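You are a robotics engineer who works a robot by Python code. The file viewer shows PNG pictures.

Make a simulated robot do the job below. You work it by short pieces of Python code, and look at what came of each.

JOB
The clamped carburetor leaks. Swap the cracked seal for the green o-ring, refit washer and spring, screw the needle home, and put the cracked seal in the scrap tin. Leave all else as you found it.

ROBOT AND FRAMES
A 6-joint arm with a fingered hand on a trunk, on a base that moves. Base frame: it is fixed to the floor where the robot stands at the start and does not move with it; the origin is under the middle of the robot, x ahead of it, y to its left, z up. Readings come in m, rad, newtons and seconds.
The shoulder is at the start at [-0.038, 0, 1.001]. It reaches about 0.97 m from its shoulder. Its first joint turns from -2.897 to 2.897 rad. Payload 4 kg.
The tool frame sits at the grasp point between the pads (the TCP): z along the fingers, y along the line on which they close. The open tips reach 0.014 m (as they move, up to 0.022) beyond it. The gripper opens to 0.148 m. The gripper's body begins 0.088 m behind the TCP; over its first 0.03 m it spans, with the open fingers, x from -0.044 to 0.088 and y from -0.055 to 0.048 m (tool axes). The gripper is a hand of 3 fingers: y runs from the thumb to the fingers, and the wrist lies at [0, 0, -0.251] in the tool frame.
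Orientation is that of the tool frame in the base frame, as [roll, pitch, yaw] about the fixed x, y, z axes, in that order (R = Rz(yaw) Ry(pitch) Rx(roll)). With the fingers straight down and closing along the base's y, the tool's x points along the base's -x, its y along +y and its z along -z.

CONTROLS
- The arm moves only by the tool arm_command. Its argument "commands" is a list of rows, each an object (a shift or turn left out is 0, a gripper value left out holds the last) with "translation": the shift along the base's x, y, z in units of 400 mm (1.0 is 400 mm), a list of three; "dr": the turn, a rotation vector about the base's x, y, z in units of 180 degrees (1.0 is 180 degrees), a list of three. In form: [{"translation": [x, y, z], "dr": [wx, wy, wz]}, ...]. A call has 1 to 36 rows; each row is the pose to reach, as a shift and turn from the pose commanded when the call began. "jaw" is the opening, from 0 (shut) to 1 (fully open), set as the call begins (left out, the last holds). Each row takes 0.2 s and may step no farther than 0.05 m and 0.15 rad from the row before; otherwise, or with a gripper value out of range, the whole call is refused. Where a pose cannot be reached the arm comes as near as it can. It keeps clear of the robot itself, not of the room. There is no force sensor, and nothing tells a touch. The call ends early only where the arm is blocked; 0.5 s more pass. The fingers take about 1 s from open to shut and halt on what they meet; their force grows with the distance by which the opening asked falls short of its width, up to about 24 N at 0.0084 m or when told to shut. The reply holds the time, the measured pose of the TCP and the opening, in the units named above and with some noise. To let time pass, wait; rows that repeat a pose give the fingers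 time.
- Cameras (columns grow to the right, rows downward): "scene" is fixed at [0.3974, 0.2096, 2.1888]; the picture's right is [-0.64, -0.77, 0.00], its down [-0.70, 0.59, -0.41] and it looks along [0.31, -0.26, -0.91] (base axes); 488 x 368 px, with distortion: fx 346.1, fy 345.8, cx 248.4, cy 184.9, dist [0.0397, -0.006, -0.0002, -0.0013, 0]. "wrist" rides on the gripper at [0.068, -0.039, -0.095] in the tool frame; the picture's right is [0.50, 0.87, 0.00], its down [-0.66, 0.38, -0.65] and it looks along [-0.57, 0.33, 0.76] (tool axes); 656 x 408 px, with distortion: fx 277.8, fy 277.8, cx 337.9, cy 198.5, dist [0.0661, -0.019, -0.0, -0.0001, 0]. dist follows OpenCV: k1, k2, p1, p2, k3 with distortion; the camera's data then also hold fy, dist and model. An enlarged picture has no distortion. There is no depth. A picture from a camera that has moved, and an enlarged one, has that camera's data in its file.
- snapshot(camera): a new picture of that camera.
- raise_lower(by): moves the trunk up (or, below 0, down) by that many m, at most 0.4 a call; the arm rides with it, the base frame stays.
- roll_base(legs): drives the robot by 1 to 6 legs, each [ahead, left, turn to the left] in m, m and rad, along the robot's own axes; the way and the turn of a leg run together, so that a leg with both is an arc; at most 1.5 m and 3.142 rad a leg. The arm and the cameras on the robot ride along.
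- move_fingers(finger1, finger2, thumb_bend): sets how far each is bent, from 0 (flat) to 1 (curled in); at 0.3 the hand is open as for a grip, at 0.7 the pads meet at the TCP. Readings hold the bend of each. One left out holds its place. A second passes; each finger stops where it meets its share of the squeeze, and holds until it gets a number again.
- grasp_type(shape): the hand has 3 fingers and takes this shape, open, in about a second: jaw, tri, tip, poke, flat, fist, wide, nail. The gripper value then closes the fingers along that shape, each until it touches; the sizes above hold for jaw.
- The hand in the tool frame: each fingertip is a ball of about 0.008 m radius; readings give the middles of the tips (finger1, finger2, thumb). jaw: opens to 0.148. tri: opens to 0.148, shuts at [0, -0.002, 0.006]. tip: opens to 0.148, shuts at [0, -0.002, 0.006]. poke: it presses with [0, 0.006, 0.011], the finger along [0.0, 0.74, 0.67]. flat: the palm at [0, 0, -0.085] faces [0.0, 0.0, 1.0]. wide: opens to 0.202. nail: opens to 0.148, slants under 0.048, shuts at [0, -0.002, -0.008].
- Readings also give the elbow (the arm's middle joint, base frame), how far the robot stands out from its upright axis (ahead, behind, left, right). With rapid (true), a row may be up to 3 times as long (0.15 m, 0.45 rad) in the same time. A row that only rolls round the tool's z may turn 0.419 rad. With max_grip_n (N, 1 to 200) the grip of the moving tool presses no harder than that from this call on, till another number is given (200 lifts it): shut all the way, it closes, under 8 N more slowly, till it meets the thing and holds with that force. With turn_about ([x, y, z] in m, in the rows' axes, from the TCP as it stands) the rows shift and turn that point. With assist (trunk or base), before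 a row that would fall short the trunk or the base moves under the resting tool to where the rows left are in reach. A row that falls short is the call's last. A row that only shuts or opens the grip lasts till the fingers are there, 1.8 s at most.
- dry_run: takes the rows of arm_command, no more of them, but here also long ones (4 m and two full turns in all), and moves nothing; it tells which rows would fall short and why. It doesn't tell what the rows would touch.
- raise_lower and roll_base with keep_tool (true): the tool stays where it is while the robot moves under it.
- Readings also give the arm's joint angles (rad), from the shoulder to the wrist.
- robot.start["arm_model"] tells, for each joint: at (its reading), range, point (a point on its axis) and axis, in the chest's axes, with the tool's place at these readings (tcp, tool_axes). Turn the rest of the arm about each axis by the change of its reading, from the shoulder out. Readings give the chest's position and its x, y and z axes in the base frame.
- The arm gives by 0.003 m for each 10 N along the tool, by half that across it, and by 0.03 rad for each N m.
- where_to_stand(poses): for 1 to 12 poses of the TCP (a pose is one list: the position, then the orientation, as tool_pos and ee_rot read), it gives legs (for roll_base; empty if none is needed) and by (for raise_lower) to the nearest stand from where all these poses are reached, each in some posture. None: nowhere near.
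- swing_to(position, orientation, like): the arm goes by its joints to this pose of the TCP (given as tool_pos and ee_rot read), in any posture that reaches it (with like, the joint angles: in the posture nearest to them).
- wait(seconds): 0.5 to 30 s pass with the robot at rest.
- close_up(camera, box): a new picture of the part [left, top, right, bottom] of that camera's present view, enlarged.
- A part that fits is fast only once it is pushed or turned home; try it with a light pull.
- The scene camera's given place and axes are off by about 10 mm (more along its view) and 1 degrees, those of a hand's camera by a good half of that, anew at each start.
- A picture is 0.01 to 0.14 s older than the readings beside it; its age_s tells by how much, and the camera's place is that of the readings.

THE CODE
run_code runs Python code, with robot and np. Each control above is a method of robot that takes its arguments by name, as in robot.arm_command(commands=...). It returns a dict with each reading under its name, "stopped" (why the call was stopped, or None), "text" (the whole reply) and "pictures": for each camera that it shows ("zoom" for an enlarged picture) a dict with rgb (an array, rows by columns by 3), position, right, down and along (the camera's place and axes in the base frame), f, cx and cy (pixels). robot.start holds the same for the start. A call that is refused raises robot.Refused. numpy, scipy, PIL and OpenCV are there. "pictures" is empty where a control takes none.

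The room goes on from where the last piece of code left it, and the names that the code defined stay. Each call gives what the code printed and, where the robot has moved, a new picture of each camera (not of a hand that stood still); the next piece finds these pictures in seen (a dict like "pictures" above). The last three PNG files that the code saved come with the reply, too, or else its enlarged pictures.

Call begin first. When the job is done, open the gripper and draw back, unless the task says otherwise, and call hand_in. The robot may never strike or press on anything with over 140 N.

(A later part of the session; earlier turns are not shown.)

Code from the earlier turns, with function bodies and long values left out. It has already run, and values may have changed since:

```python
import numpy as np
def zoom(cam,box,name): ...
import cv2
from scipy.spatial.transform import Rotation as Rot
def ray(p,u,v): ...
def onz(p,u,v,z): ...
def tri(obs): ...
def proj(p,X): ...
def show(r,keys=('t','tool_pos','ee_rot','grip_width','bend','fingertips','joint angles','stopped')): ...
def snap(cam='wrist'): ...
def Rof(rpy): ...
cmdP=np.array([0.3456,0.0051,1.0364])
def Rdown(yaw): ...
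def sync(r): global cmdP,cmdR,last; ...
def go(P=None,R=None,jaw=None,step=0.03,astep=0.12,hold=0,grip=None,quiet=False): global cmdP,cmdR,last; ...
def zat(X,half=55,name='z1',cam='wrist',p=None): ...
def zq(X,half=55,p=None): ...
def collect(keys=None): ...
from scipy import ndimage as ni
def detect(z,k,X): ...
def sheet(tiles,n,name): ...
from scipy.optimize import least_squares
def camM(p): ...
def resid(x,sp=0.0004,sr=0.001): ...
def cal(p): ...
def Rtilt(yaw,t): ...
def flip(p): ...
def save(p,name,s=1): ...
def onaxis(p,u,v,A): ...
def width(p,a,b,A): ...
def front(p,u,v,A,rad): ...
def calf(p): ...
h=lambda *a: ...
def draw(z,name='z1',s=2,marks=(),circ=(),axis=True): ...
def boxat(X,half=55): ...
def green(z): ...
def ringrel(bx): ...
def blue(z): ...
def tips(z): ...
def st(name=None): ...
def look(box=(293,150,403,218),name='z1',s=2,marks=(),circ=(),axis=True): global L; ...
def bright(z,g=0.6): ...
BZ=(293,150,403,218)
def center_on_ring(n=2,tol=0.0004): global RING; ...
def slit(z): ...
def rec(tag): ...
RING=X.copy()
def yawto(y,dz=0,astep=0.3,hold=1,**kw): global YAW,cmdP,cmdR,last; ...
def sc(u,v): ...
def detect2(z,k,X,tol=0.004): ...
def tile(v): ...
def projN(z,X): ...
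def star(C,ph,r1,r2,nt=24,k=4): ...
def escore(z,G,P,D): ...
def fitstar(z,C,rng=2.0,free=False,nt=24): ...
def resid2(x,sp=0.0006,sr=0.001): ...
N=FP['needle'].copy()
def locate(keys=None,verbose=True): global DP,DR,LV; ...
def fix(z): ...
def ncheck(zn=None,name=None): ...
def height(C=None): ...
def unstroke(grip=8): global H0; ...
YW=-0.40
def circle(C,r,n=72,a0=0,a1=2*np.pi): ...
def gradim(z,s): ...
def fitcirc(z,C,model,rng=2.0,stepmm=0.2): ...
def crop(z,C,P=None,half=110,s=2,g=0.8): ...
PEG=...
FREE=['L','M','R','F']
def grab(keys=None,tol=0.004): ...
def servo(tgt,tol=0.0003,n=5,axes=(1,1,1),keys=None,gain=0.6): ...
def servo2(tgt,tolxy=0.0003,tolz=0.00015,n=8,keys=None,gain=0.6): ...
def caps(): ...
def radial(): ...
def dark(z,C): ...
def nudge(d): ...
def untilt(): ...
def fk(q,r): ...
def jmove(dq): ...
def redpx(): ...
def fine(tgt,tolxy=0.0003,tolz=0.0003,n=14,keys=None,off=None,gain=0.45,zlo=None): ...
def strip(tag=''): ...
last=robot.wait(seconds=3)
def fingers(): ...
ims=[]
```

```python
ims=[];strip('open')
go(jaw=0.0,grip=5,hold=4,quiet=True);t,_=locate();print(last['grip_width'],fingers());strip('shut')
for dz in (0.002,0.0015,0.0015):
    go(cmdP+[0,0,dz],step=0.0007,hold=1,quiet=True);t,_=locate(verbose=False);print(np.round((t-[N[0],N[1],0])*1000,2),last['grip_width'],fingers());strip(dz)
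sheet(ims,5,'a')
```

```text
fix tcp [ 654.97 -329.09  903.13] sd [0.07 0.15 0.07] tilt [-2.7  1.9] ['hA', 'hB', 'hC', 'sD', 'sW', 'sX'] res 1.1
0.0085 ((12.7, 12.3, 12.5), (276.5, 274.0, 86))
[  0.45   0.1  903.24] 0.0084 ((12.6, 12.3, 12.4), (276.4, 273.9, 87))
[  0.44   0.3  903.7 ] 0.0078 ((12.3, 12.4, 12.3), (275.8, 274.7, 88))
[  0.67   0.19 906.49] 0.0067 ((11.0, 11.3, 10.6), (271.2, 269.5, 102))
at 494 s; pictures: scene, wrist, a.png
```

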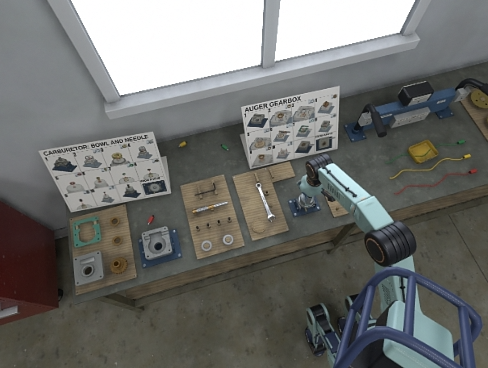

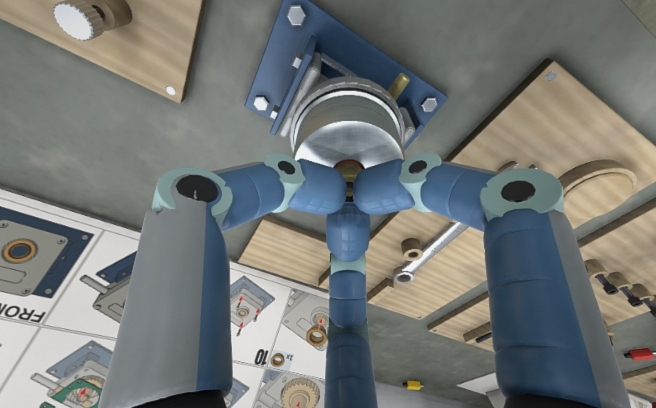

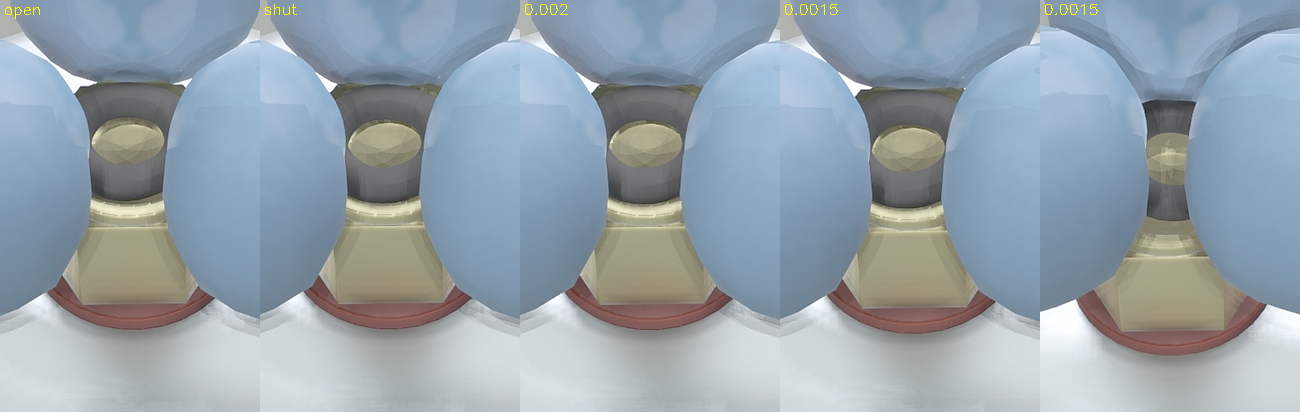

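```python
ims=[]
def sealcol():
    z=look(BZ,name=None);im=z['rgb'].astype(float);b=blue(z);cols=np.nonzero(~b[170:200].any(0))[0];cols=cols[(cols>280)&(cols<370)]
    if len(cols)==0: return 'closed'
    c=int(cols.mean());s=im[:,c-2:c+3].mean(1);m=(s.mean(1)<75)&(s[:,2]>s[:,0]*0.85)&(s[:,2]<s[:,0]*1.3);m=ni.binary_opening(ni.binary_closing(m,iterations=2),iterations=2)
    return (int(cols.min()),int(cols.max())),[int(i) for i in np.nonzero(np.diff(m.astype(int)))[0] if 80<i<260]
for i in range(4):
    print(sealcol(),fingers());strip(i);last=robot.wait(seconds=2)
sheet(ims,4,'a');z=look((318,165,378,203),name=None);save(bright(z,0.5),'z1',2)
```

```text
((300, 333), [100, 131, 183, 219]) ((11.1, 11.2, 10.6), (270.8, 269.5, 102))
((299, 331), [101, 132, 182, 218]) ((11.1, 11.1, 10.5), (270.4, 268.7, 103))
((301, 333), [103, 134, 183, 218]) ((11.0, 11.3, 10.4), (271.7, 268.6, 104))
((300, 332), [103, 133, 182, 218]) ((11.0, 11.3, 10.4), (271.4, 268.7, 104))
at 502 s; pictures: scene, wrist, a.png, z1.png
```

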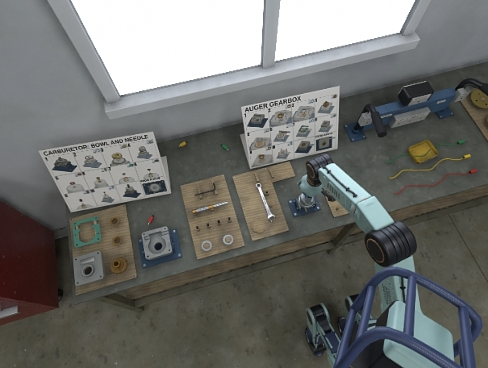

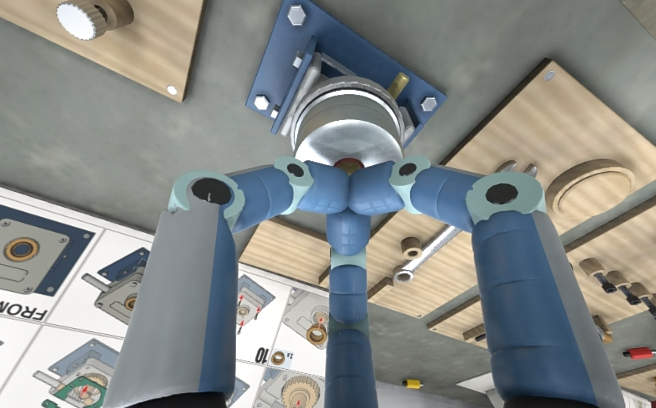

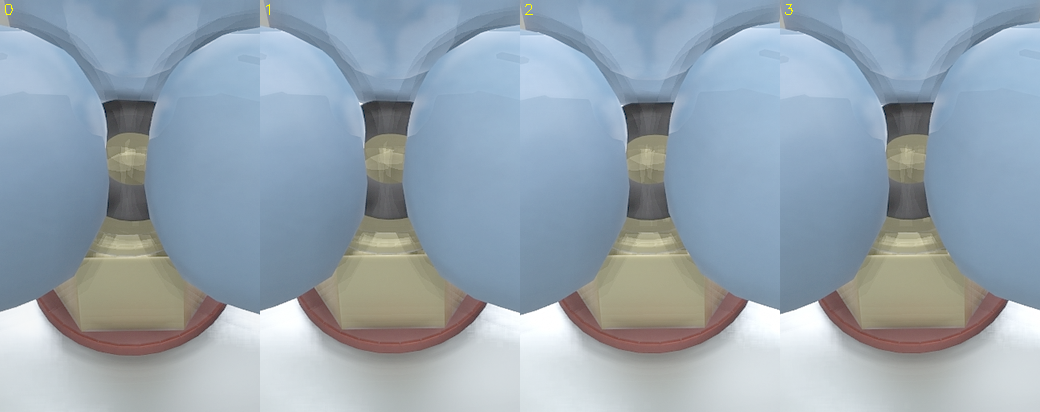

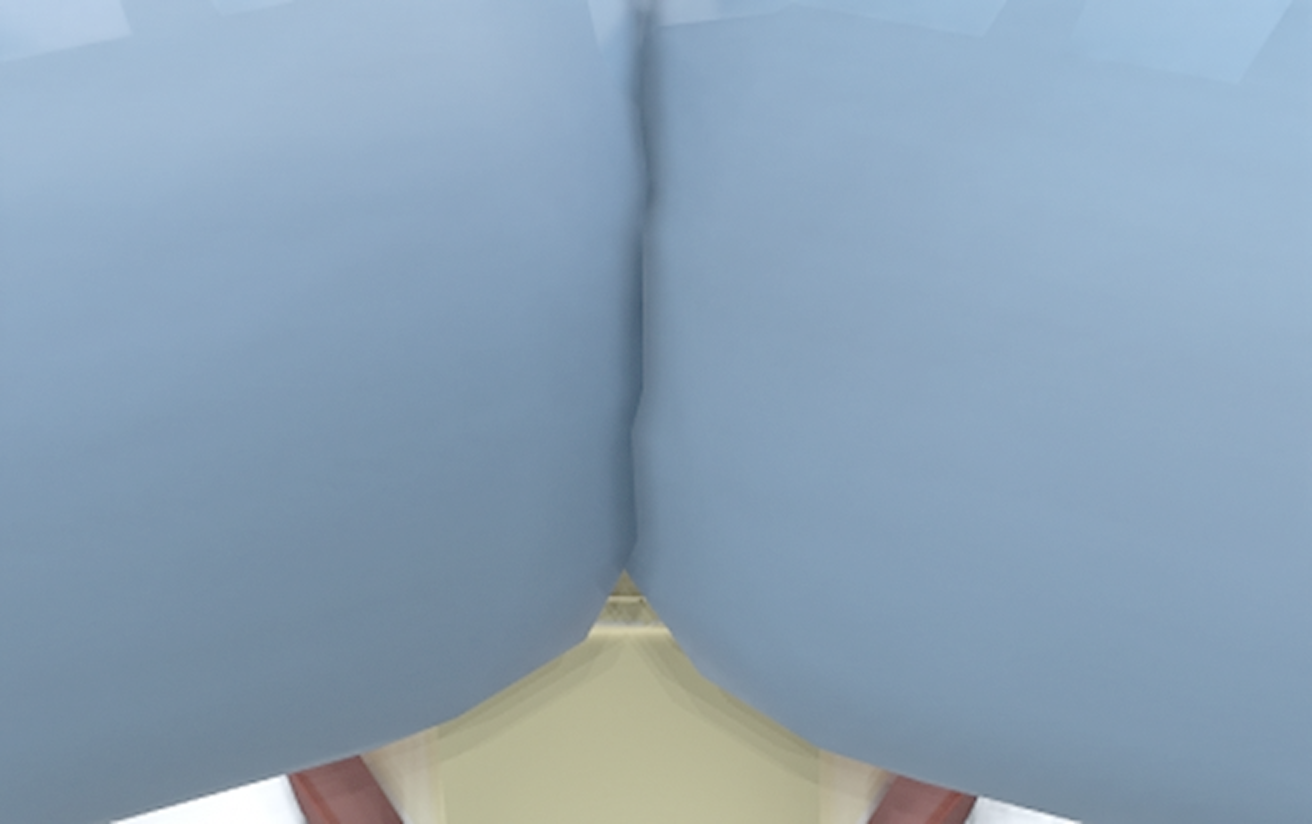

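```python
go(cmdP+[0,0,0.004],step=0.002,quiet=True)
go(jaw=0.14,hold=3,quiet=True);locate();z=fix(look(BZ,name=None));draw(bright(z,0.6),'z1',circ=[(np.array([N[0],N[1],0.9046]),0.0055)]);
d=dark(z,np.array([N[0],N[1],0.9046]));print(d,onz(z,d[1],d[2],0.9046) if d else None)
```

```text
fix tcp [ 655.36 -328.8   910.69] sd [0.06 0.11 0.07] tilt [-2.3  1.4] ['hA', 'hB', 'hC', 'sD', 'sW', 'sX'] res 1.2
(np.float64(55.40189981265005), np.float64(300.43918975475015), np.float64(158.9987444546748), 11947) [ 0.6593 -0.3265  0.9046]
at 504 s; pictures: scene, wrist, z1.png
```

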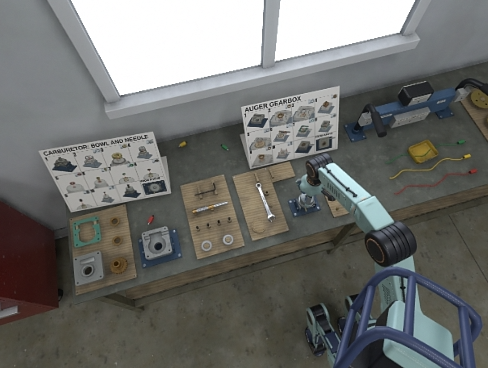

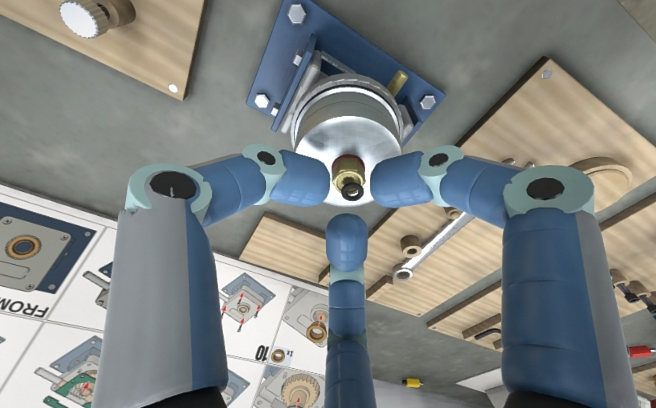

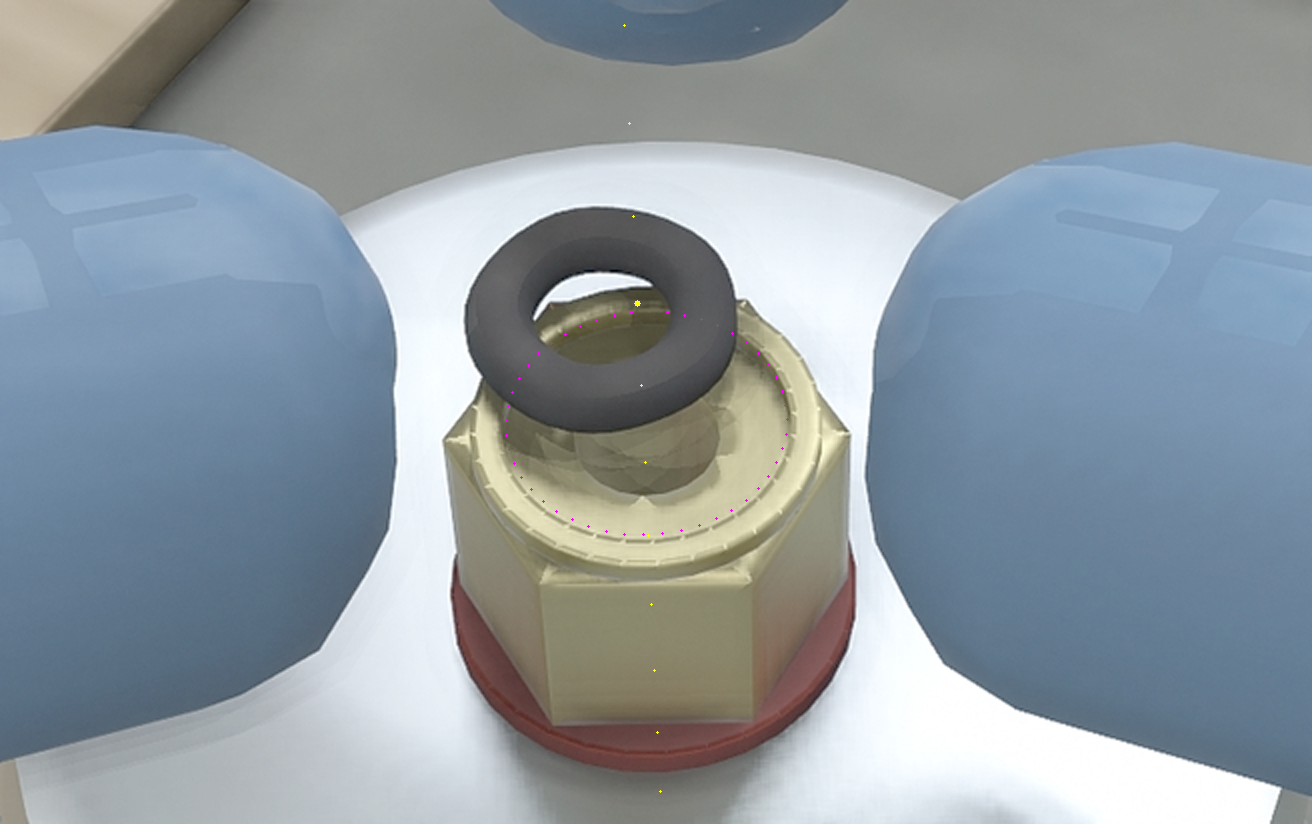

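```python
go(cmdP+[0,0,0.006],step=0.003,quiet=True);go(jaw=0.18,hold=2,quiet=True)
def darkmask(z,C):
    im=z['rgb'].astype(float);m=(im.mean(2)<95)&(im[...,2]>im[...,0]*0.9)&(im[...,2]<im[...,0]*1.3)
    m=ni.binary_opening(m,iterations=2);lab,n=ni.label(m);u=projN(z,C)
    sz=[(np.hypot(*(np.array(ni.center_of_mass(lab==i))[::-1]-u)),i) for i in range(1,n+1) if (lab==i).sum()>3000]
    return lab==min(sz)[1]
def edgepts(m):
    cs,_=cv2.findContours(m.astype(np.uint8),cv2.RETR_CCOMP,cv2.CHAIN_APPROX_NONE);return np.vstack([c[::3,0] for c in cs if len(c)>40]).astype(float)
def fittorus(obs,C0,tilt=True,Rm=0.0041,rt=0.00135):
    a=np.linspace(0,2*np.pi,240,endpoint=False);U=np.stack([np.cos(a),np.sin(a),0*a],1)*Rm
    RS=[]
    for z,pts in obs:
        d=z['along']+((pts[:,0]-z['cx'])/z['f'])[:,None]*z['right']+((pts[:,1]-z['cy'])/z['f'])[:,None]*z['down'];RS.append((z['position'],d/np.linalg.norm(d,axis=1)[:,None]))
    def res(x):
        Q=Rot.from_rotvec([x[3]/10,x[4]/10,0]).apply(U)+C0+x[:3]/1000;r=[]
        for o,d in RS:
            v=Q-o;dist=np.sqrt(np.maximum((v**2).sum(1)[None]-(d@v.T)**2,0)).min(1);r.append((dist-rt-x[5]/1000)*1000)
        return np.concatenate(r+[x[3:5]*(0.01 if tilt else 100),[x[2]*(0.01 if len(obs)>1 else 100)]])
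    s=least_squares(res,np.zeros(6),loss='soft_l1',f_scale=0.08)
    return C0+s.x[:3]/1000,Rot.from_rotvec([s.x[3]/10,s.x[4]/10,0]).apply([0,0,1]),np.sqrt((s.fun**2).mean())
C0=np.array([0.6585,-0.3267,0.9057]);OV=[];T=[]
for y in (-3.54,-1.45,YW):
    yawto(y,hold=2);locate();z=fix(look((293,143,403,211),name=None));m=darkmask(z,C0);OV.append((z,edgepts(m)))
SC,nrm,e=fittorus(OV,C0);print(SC*1000,nrm,e,'ecc',(SC-N)[:2]*1000,np.degrees(np.arctan2(*(SC-N)[1::-1])))
sheet([crop(z,SC,circle(SC,0.0041)[0],130,g=0.6) for z,_ in OV],3,'a')
```

```text
fix tcp [ 655.45 -330.24  917.36] sd [0.09 0.11 0.08] tilt [ 1.8 -2. ] ['hB', 'hC', 'hD', 'sA', 'sB', 'sD', 'sW'] res 1.0
  fix tcp [ 655.22 -329.3   916.63] sd [0.12 0.1  0.14] tilt [-3.1  3.6] ['hA', 'hB', 'hD', 'sA', 'sB'] res 1.3
  fix tcp [ 654.67 -329.21  916.25] sd [0.08 0.14 0.08] tilt [-3.9  2.3] ['hA', 'hB', 'hC', 'sD', 'sW', 'sX'] res 0.8
[ 658.5093 -326.7755  905.8902] [-0.005  -0.0071  1.    ] 0.09071687680067719 ecc [4.0112 2.3249] 30.0967883120981
at 513 s; pictures: scene, wrist, a.png
```

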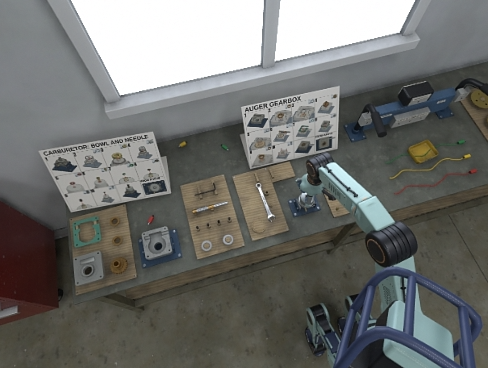

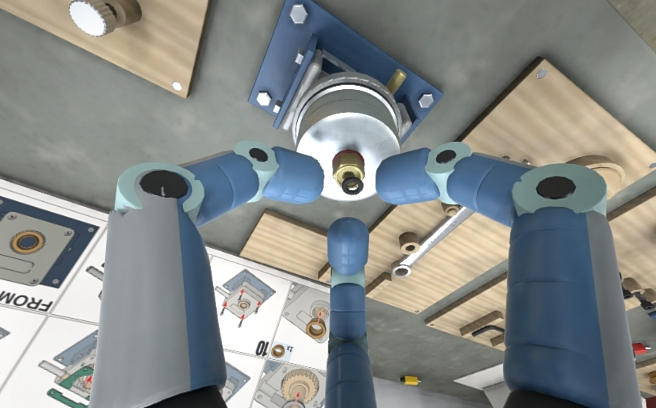

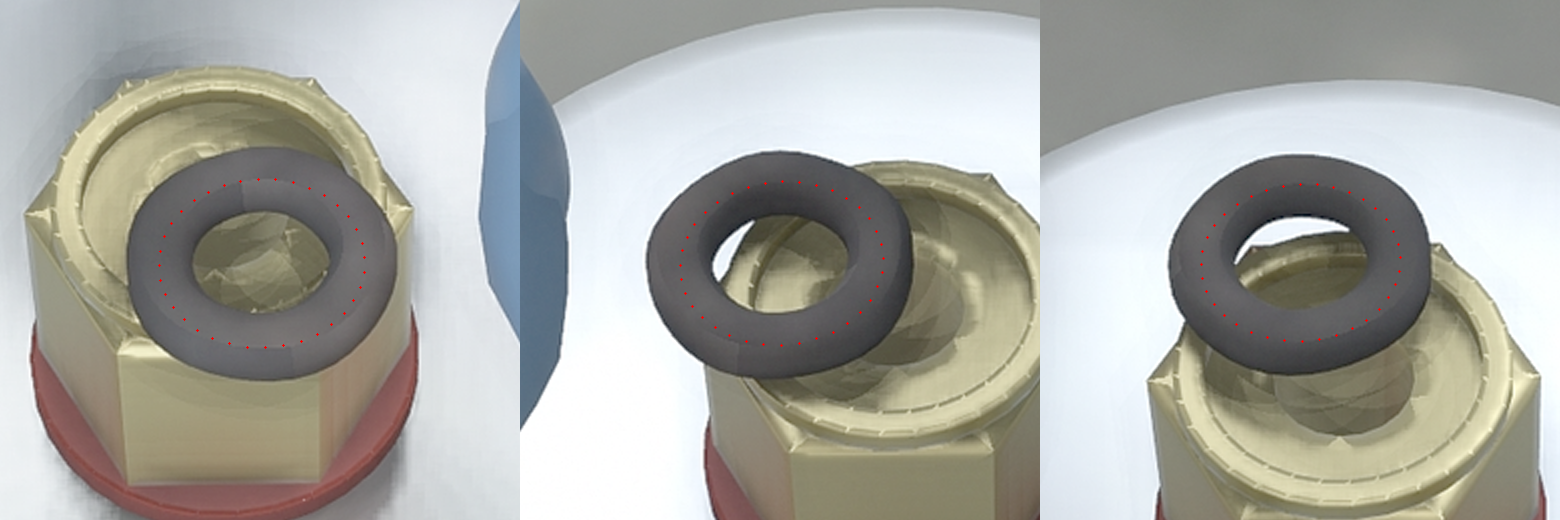

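```python
yawto(-3.14,hold=2)
go(jaw=0.09,hold=5,quiet=True);print(fingers())
t,_,ok=fine([SC[0],SC[1],0.9105],tolxy=0.0005,tolz=0.001,n=5)
t,_,ok=fine([SC[0],SC[1],0.9050],tolxy=0.00055,tolz=0.00035,n=12)
print(fingers());z=fix(look(BZ,name=None));draw(bright(z,0.6),'z1',circ=[(SC,0.0041)]);
```

```text
((14.5, 14.8, 14.2), (280.3, 283.7, 71))
  [ 4.2   3.82 -6.57];  [ 0.12  0.62 -0.08];  [-0.31 -0.49 -0.29];  [-0.03  0.15  0.54]; OK 4
  [-0.02  0.14 -4.95];  [-0.17 -0.16 -1.06];  [ 0.53 -0.78 -1.03];  [ 0.35 -0.48 -0.87];  [-0.24  0.01 -0.04]; OK 5
((14.5, 14.9, 14.2), (280.3, 283.7, 71))
at 522 s; pictures: scene, wrist, z1.png
```

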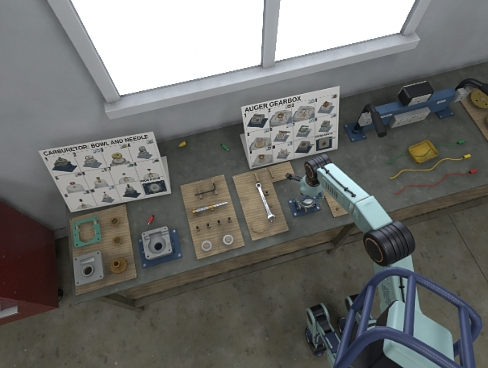

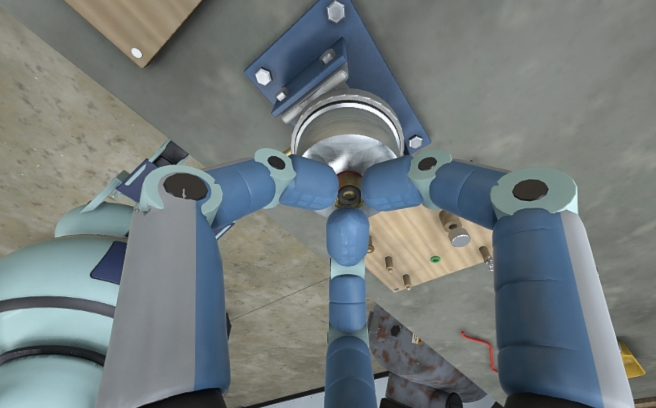

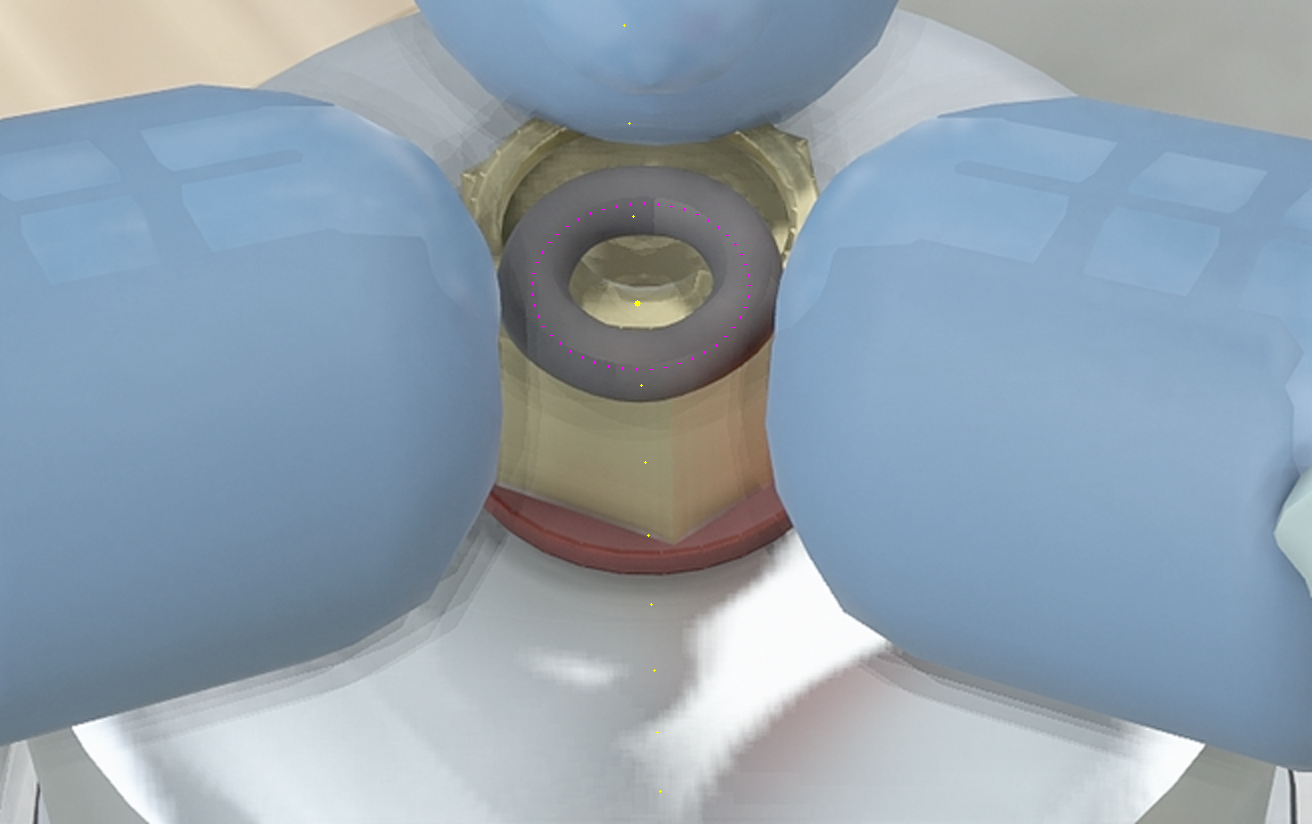

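```python
ims=[]
go(jaw=0.0,grip=3,hold=4,quiet=True);print(last['grip_width'],sealcol(),fingers());strip('shut')
go(cmdP+[0,0,0.0025],step=0.0007,hold=1,quiet=True);t,_=locate();print(last['grip_width'],sealcol(),fingers());strip('up')
for i in range(3):
    last=robot.wait(seconds=3);print(last['grip_width'],sealcol(),fingers());strip(i)
sheet(ims,5,'a')
```

```text
0.0058 ((301, 326), [93, 120, 167, 202]) ((10.8, 10.7, 11.4), (270.5, 268.0, 95))
  fix tcp [ 658.55 -326.91  906.93] sd [0.15 0.16 0.15] tilt [0.4 2.4] ['hB', 'hC', 'sA', 'sW'] res 0.8
0.0058 ((301, 326), [94, 122, 170, 205]) ((10.8, 10.7, 11.3), (269.8, 268.1, 96))
0.0058 ((301, 326), [94, 122, 170, 205]) ((10.8, 10.7, 11.3), (270.0, 268.1, 96))
0.0058 ((301, 326), [94, 122, 170, 205]) ((10.8, 10.7, 11.3), (269.9, 268.1, 96))
0.0051 ((305, 330), [99, 128, 183, 220]) ((10.5, 10.8, 10.9), (264.6, 269.9, 100))
at 533 s; pictures: scene, wrist, a.png
```

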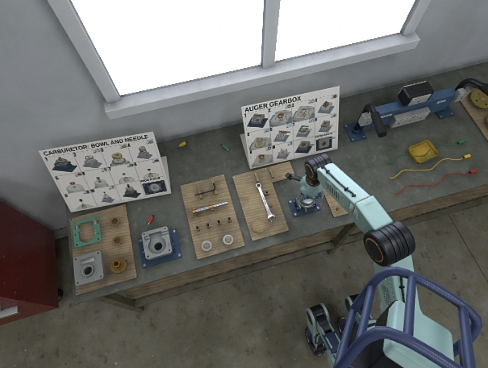

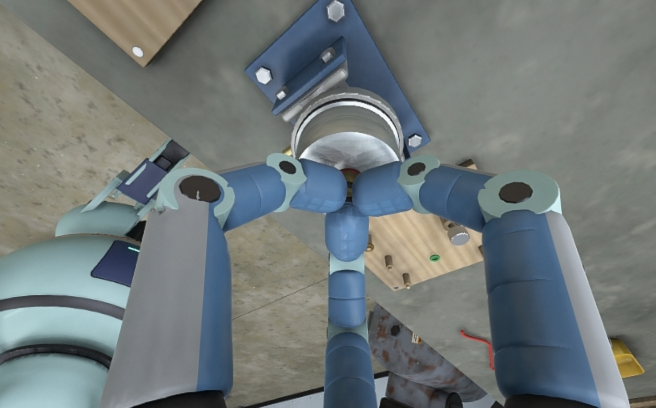

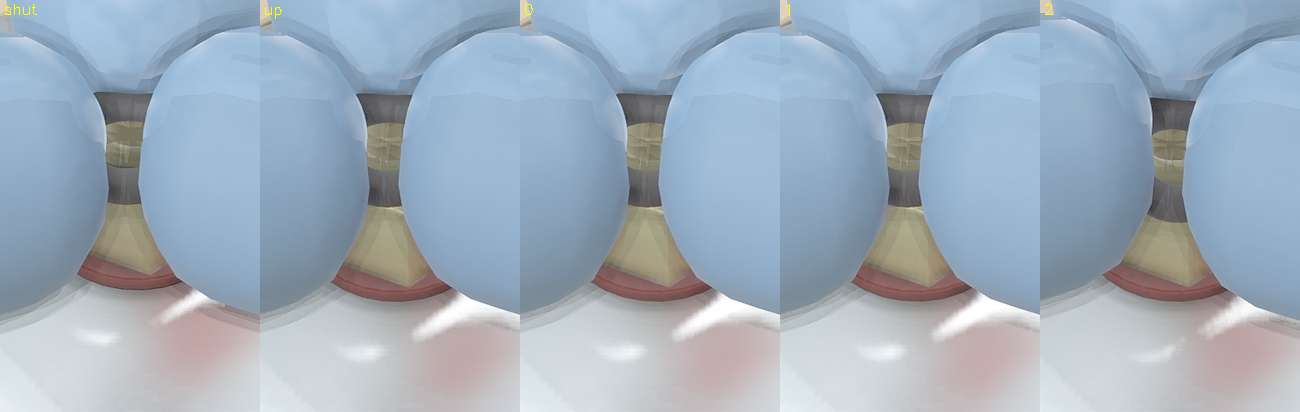

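```python
go(cmdP-[0,0,0.0008],step=0.0005,hold=1,quiet=True);print(sealcol(),fingers())
go(jaw=0.12,hold=3,quiet=True);locate();z=fix(look(BZ,name=None));draw(bright(z,0.6),'z1',circ=[(SC,0.0041)])
print(fittorus([(z,edgepts(darkmask(z,SC)))],SC))
```

```text
((304, 329), [100, 128, 186, 223]) ((10.6, 10.8, 10.8), (266.8, 269.1, 101))
  fix tcp [ 658.58 -326.92  906.91] sd [0.15 0.16 0.15] tilt [0.3 2.4] ['hB', 'hC', 'sA', 'sW'] res 0.8
(array([ 0.6587, -0.3263,  0.9059]), array([ 0.0081, -0.0379,  0.9992]), np.float64(0.21362372474394875))
at 536 s; pictures: scene, wrist, z1.png
```

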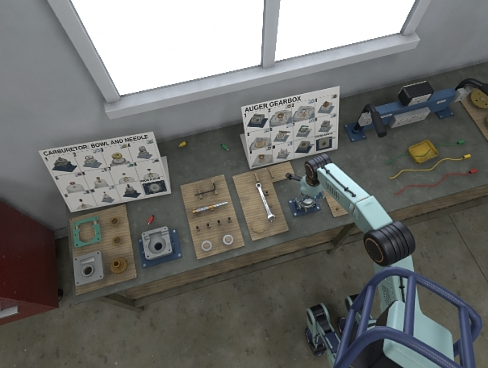

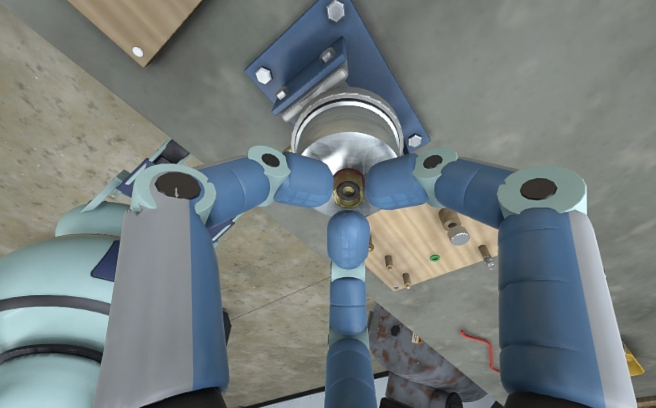

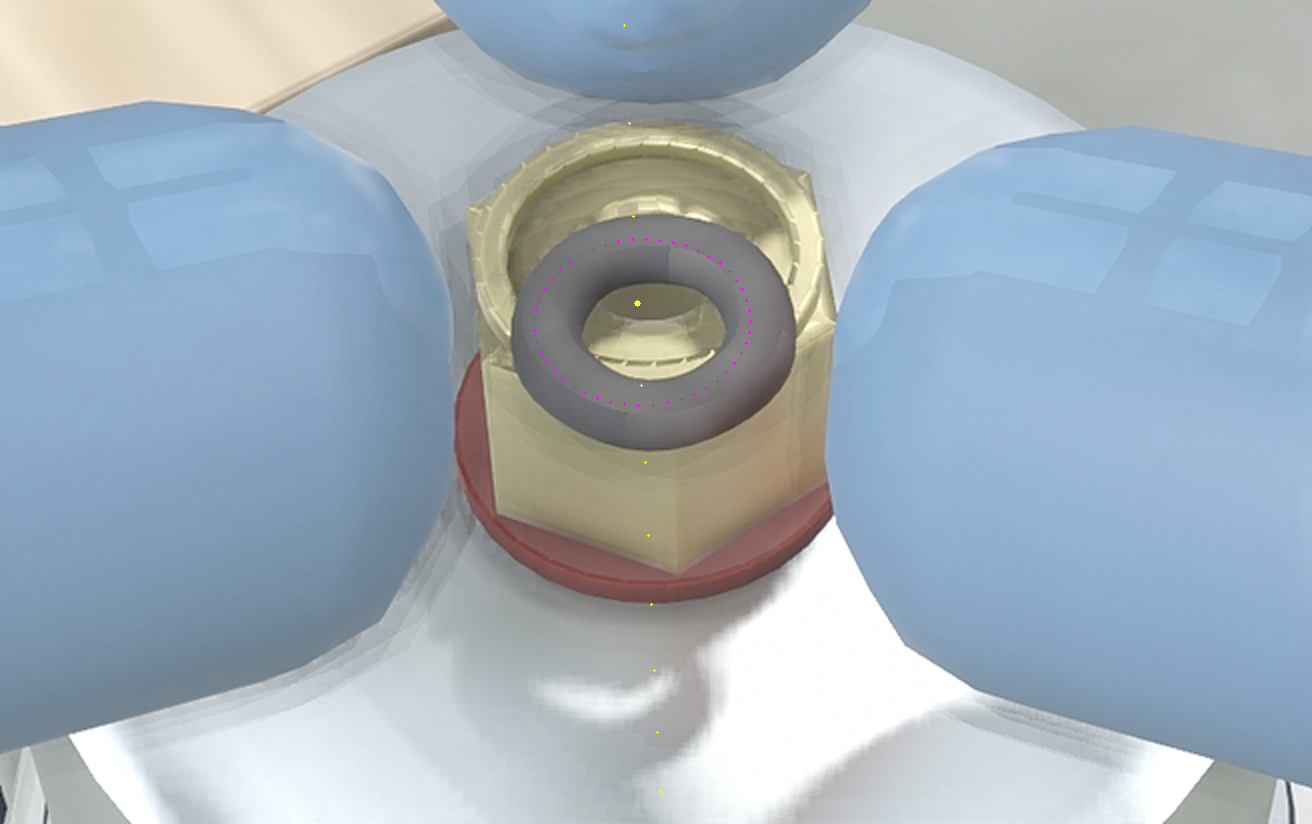

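```python
SC=np.array([0.6587,-0.3263,0.9059])
go(jaw=0.09,hold=4,quiet=True)
t,_,ok=fine([SC[0]+0.0001,SC[1],0.9057],tolxy=0.0005,tolz=0.00025,n=16)
ims=[];strip('open')
if ok:
    go(jaw=0.0,grip=5,hold=4,quiet=True);sc_=sealcol();f,e=fingers();print(last['grip_width'],sc_,f,e);strip('shut')
    good=f is not None and np.mean(f)<10.55 and sc_!='closed' and sc_[1][-1]<=210
    if good:
        go(cmdP+[0,0,0.008],step=0.003,quiet=True);sc_=sealcol();print(last['grip_width'],sc_);strip('up')
        if sc_!='closed' and sc_[1][-1]<=213:
            go([0.56,-0.47,0.91],step=0.025,quiet=True)
            go([PEG['R'][0]+0.0005,PEG['R'][1],0.832],step=0.02,hold=1,quiet=True);print(last['grip_width'],sealcol(),fingers());strip('peg');locate()
sheet(ims,4,'a')
```

```text
[ 0.23  0.62 -1.22];  [-0.    0.85 -0.05];  [-0.54 -0.12 -0.06];  [-0.53 -0.03 -0.08];  [-0.53 -0.02 -0.09];  [ 0.48  0.33 -0.14];  [0.24 0.08 0.12]; OK 5
0.0044 ((299, 327), [101, 120, 186, 223]) (10.9, 10.7, 10.6) (272.5, 268.2, 102)
at 542 s; pictures: scene, wrist, a.png
```

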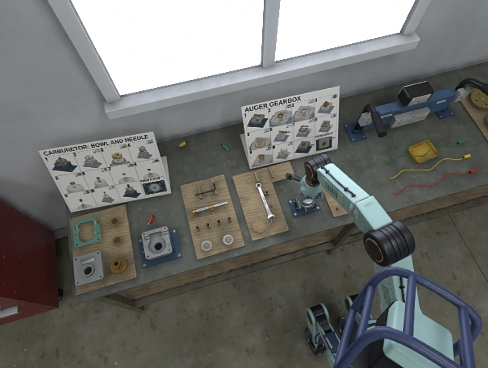

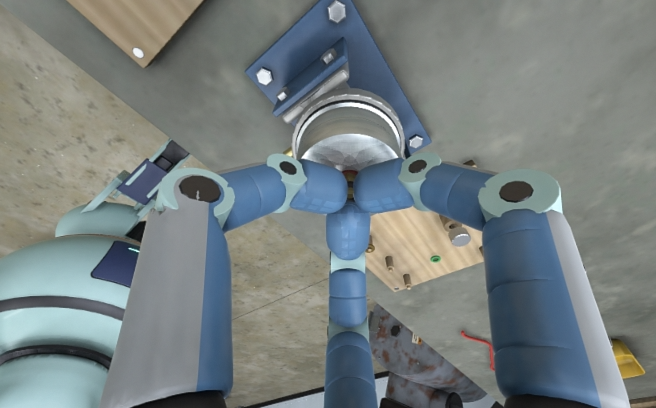

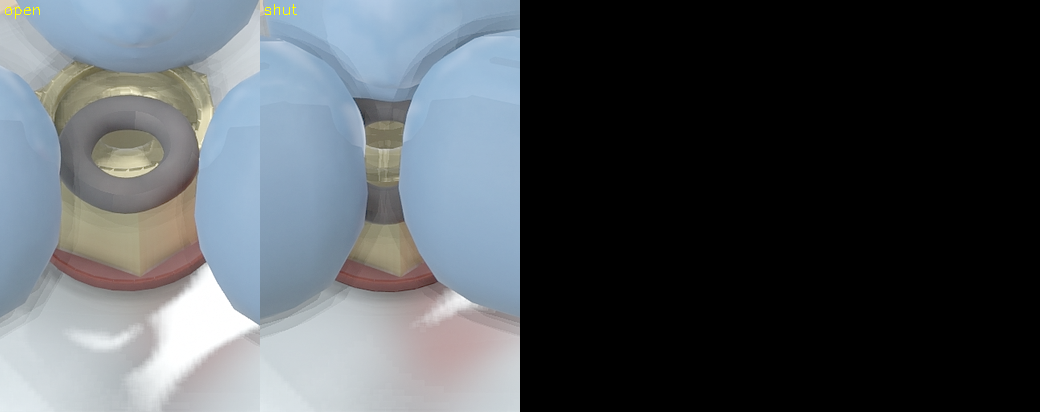

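```python
ims=[]
sc_=sealcol();print(sc_);strip('0')
if sc_!='closed':
    go(cmdP+[0,0,0.006],step=0.003,quiet=True);sc_=sealcol();print(last['t'],last['grip_width'],sc_);strip('up')
    if sc_!='closed' and sc_[0][1]-sc_[0][0]>15:
        P0=cmdP.copy();W_=[[0.645,-0.347,0.915],[0.625,-0.378,0.915],[0.603,-0.41,0.91],[0.585,-0.435,0.895],[0.572,-0.452,0.872],[0.566,-0.46,0.852],[0.565,-0.461,0.842]]
        W_=[[0.655,-0.332,0.914]]+W_
        last=robot.arm_command(commands=[{"translation":[float(x) for x in (np.array(w)-P0)/0.4]} for w in W_]);cmdP=np.array(W_[-1]);print(last['stopped'],last['t'],last['grip_width'],sealcol());strip('board')
        go(jaw=0.0,grip=3,quiet=True);print(last['t'],sealcol(),fingers());strip('3N')
sheet(ims,4,'a')
```

```text
((299, 327), [101, 120, 186, 223])
542.9 0.0044 ((299, 326), [101, 119, 186, 222])
None 544.9 0.0042 ((301, 327), [101, 118, 188, 221])
545.5 ((300, 326), [98, 118, 185, 218]) ((10.9, 10.6, 12.7), (271.2, 267.9, 84))
at 545 s; pictures: scene, wrist, a.png
```

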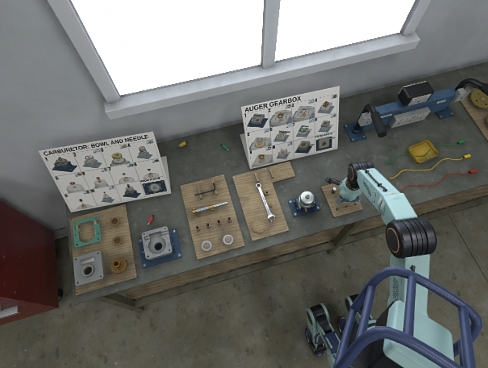

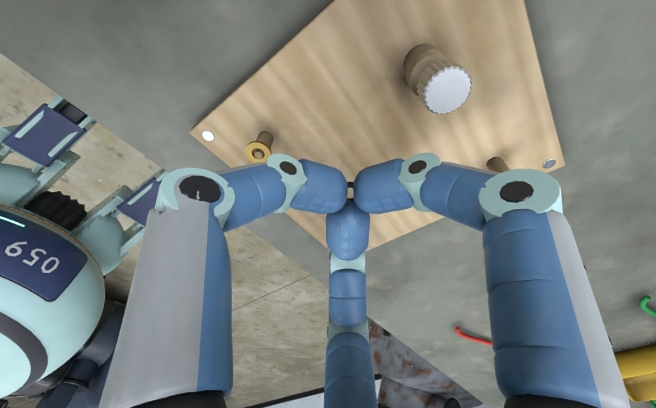

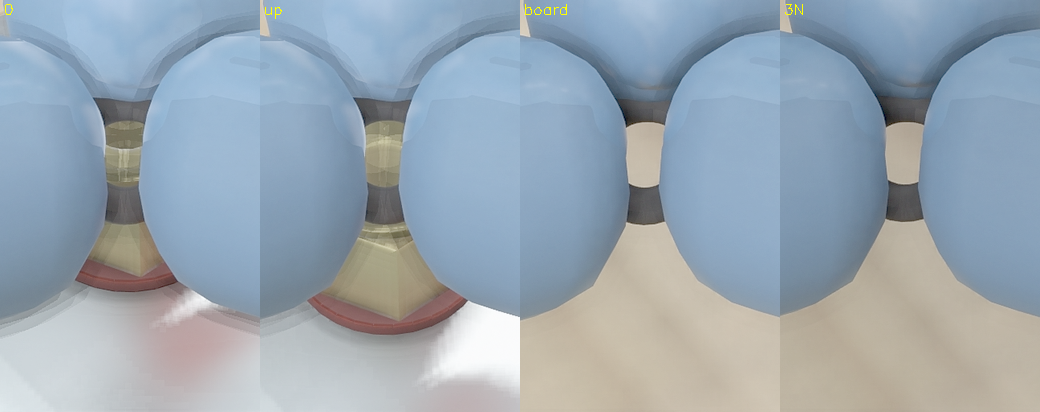

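```python
PR=PEG['R'];ims=[]
go([PR[0]+0.0003,PR[1]+0.0003,0.833],step=0.015,hold=1,quiet=True);print(sealcol());strip('over')
t,_,ok=fine([PR[0]-0.0002,PR[1]+0.00035,0.8285],tolxy=0.0005,tolz=0.0008,n=6);print(sealcol());strip('near')
z=fix(look(BZ,name=None));draw(bright(z,0.6),'z1',circ=[(PR,0.0039),(np.array([PR[0],PR[1],0.8085]),0.0039)]);sheet(ims,2,'a')
```

```text
((300, 327), [99, 116, 186, 218])
  [ 0.95  0.32 -5.12];  [-0.08  0.34 -0.05]; OK 2
((300, 327), [98, 116, 185, 217])
at 548 s; pictures: scene, wrist, z1.png, a.png
```

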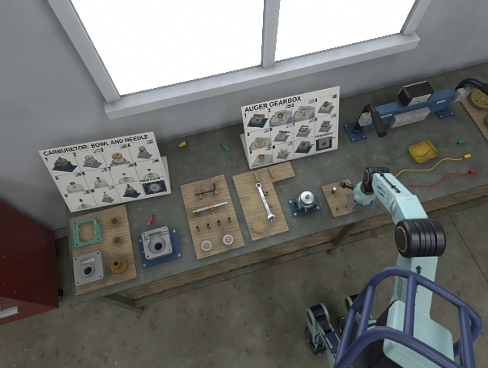

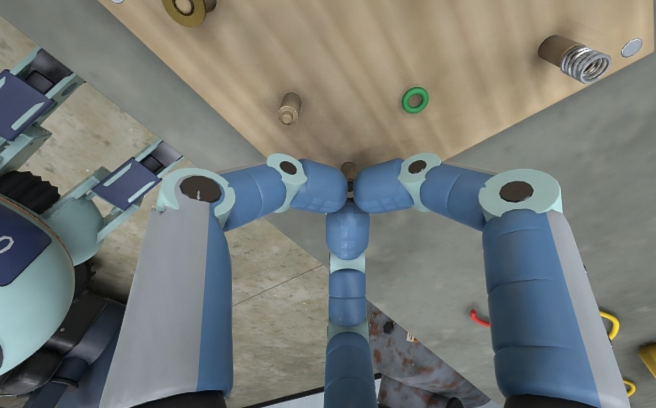

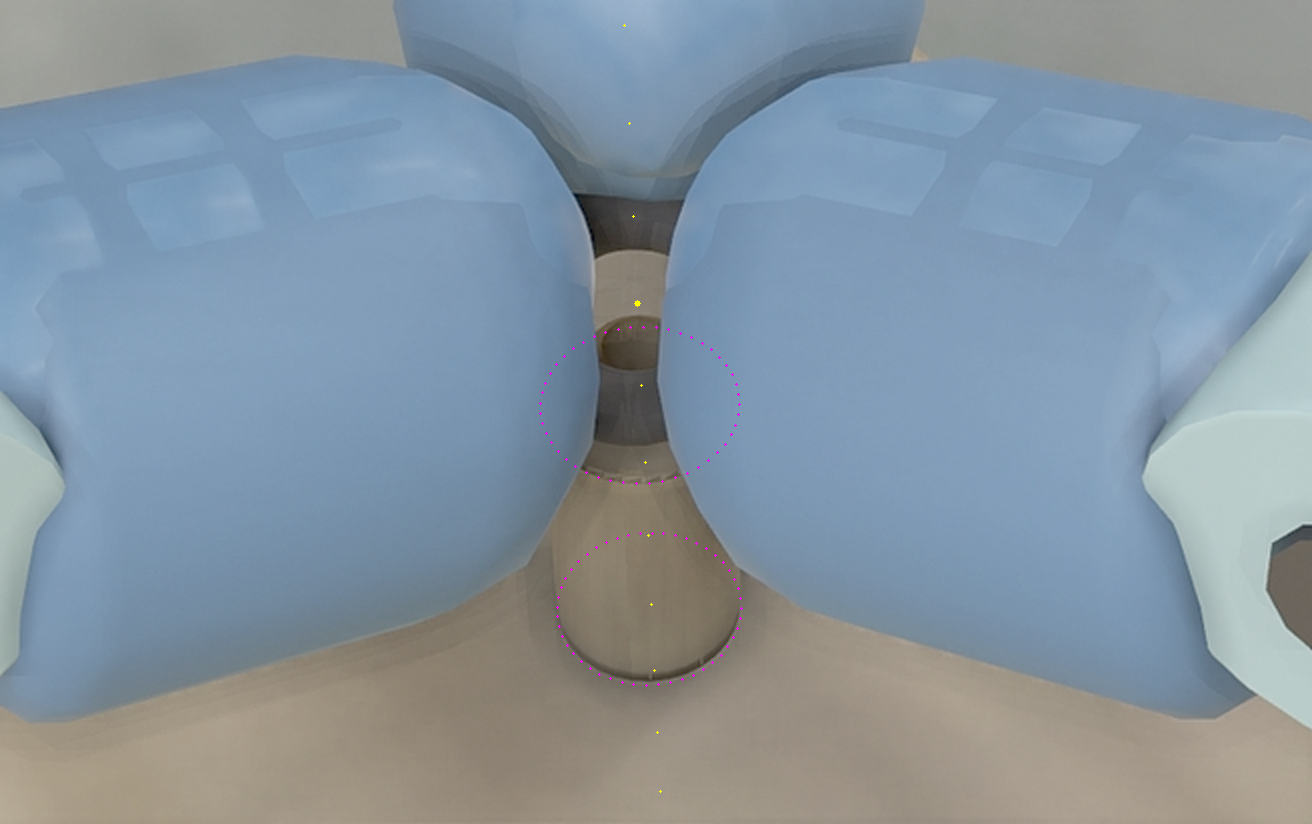

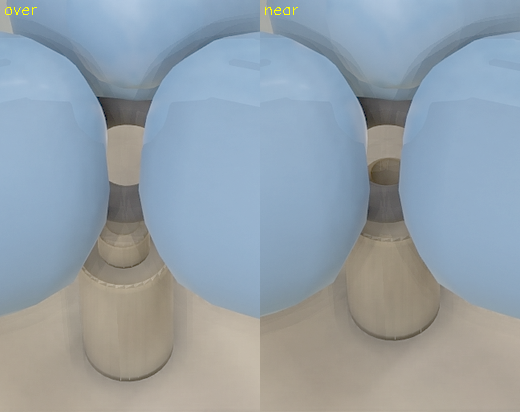

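```python
ims=[]
go(cmdP-[0,0,0.0038],step=0.001,hold=1,quiet=True);locate();strip('down')
go(jaw=0.12,hold=3,quiet=True);strip('open');FREE.remove('R');locate();z=fix(look(BZ,name=None))
print(fittorus([(z,edgepts(darkmask(z,PR+[0,0,0.0014])))],PR+[0,0,0.0014]))
go(cmdP+[0,0,0.02],step=0.005,quiet=True);strip('up');sheet(ims,3,'a')
```

```text
fix tcp [ 517.5  -497.31  825.61] sd [0.05 0.04 0.11] tilt [-0.8  2.6] ['sC', 'pM'] res 0.3
  fix tcp [ 517.56 -497.28  824.91] sd [0.05 0.04 0.1 ] tilt [-1.1  2.6] ['sC', 'pM'] res 0.2
(array([ 0.5166, -0.4981,  0.8239]), array([ 0.0231, -0.0143,  0.9996]), np.float64(0.1470150698888771))
at 551 s; pictures: scene, wrist, a.png
```

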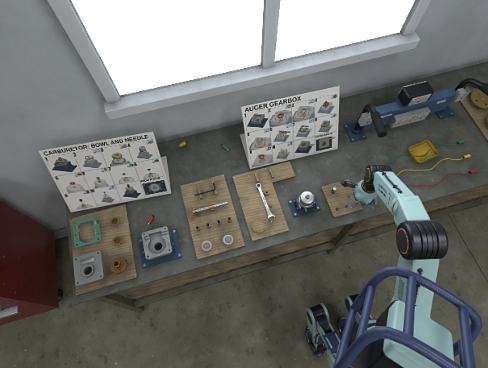

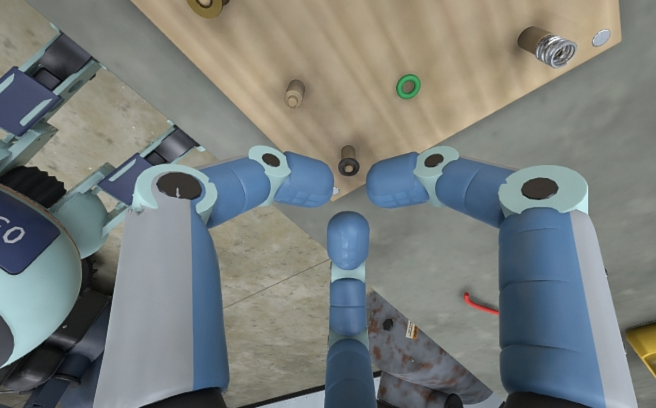

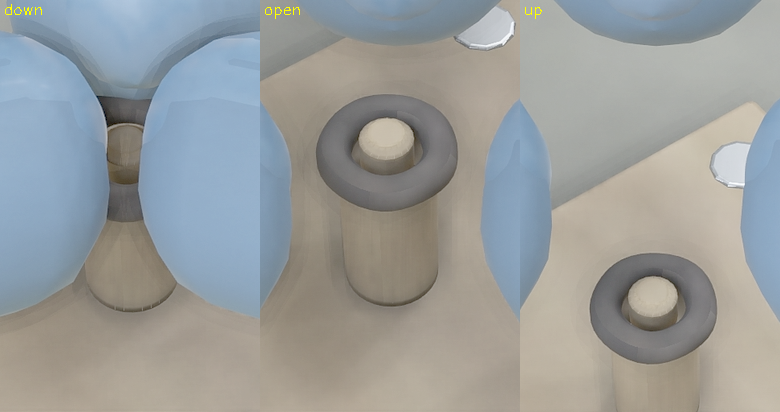

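```python
def greenmask(z):
    im=z['rgb'].astype(float);m=(im[...,1]>im[...,0]*1.3)&(im[...,1]>im[...,2]*1.12);m=ni.binary_opening(m,iterations=1);lab,n=ni.label(m)
    return lab==1+np.argmax(ni.sum(m,lab,range(1,n+1)))
go([cmdP[0],cmdP[1],0.875],step=0.01,quiet=True)
go([0.562,-0.5035,0.875],jaw=0.13,quiet=True);yawto(-0.80,hold=1)
go([cmdP[0],cmdP[1],0.835],step=0.01,hold=2,quiet=True)
locate();z=fix(look(boxat(RING),name=None));GC,nrm,e=fittorus([(z,edgepts(greenmask(z)))],np.array([0.562,-0.5035,0.8099]),tilt=False);print(GC*1000,e)
t,_,ok=fine([GC[0],GC[1],0.816],tolxy=0.0007,tolz=0.001,n=4)
z=fix(look(BZ,name=None));GC2,nrm,e=fittorus([(z,edgepts(greenmask(z)))],GC,tilt=False);print(GC2*1000,e,fingers())
```

```text
fix tcp [ 561.63 -503.13  834.32] sd [0.05 0.04 0.06] tilt [-2.5 -0.9] ['sB', 'sC', 'pM'] res 1.3
[ 560.505  -503.3292  809.9   ] 0.03823345264552506
  [ -1.13  -0.2  -18.33];  [-0.96 -0.33 -1.18];  [-0.1   0.45 -0.35]; OK 2
[ 560.5051 -503.3606  809.9   ] 0.03397504261557232 ((17.4, 17.7, 20.5), (287.1, 295.4, 17))
at 559 s; pictures: scene, wrist, 2715_zoom.png, 2716_zoom.png, 2717_zoom.png
```

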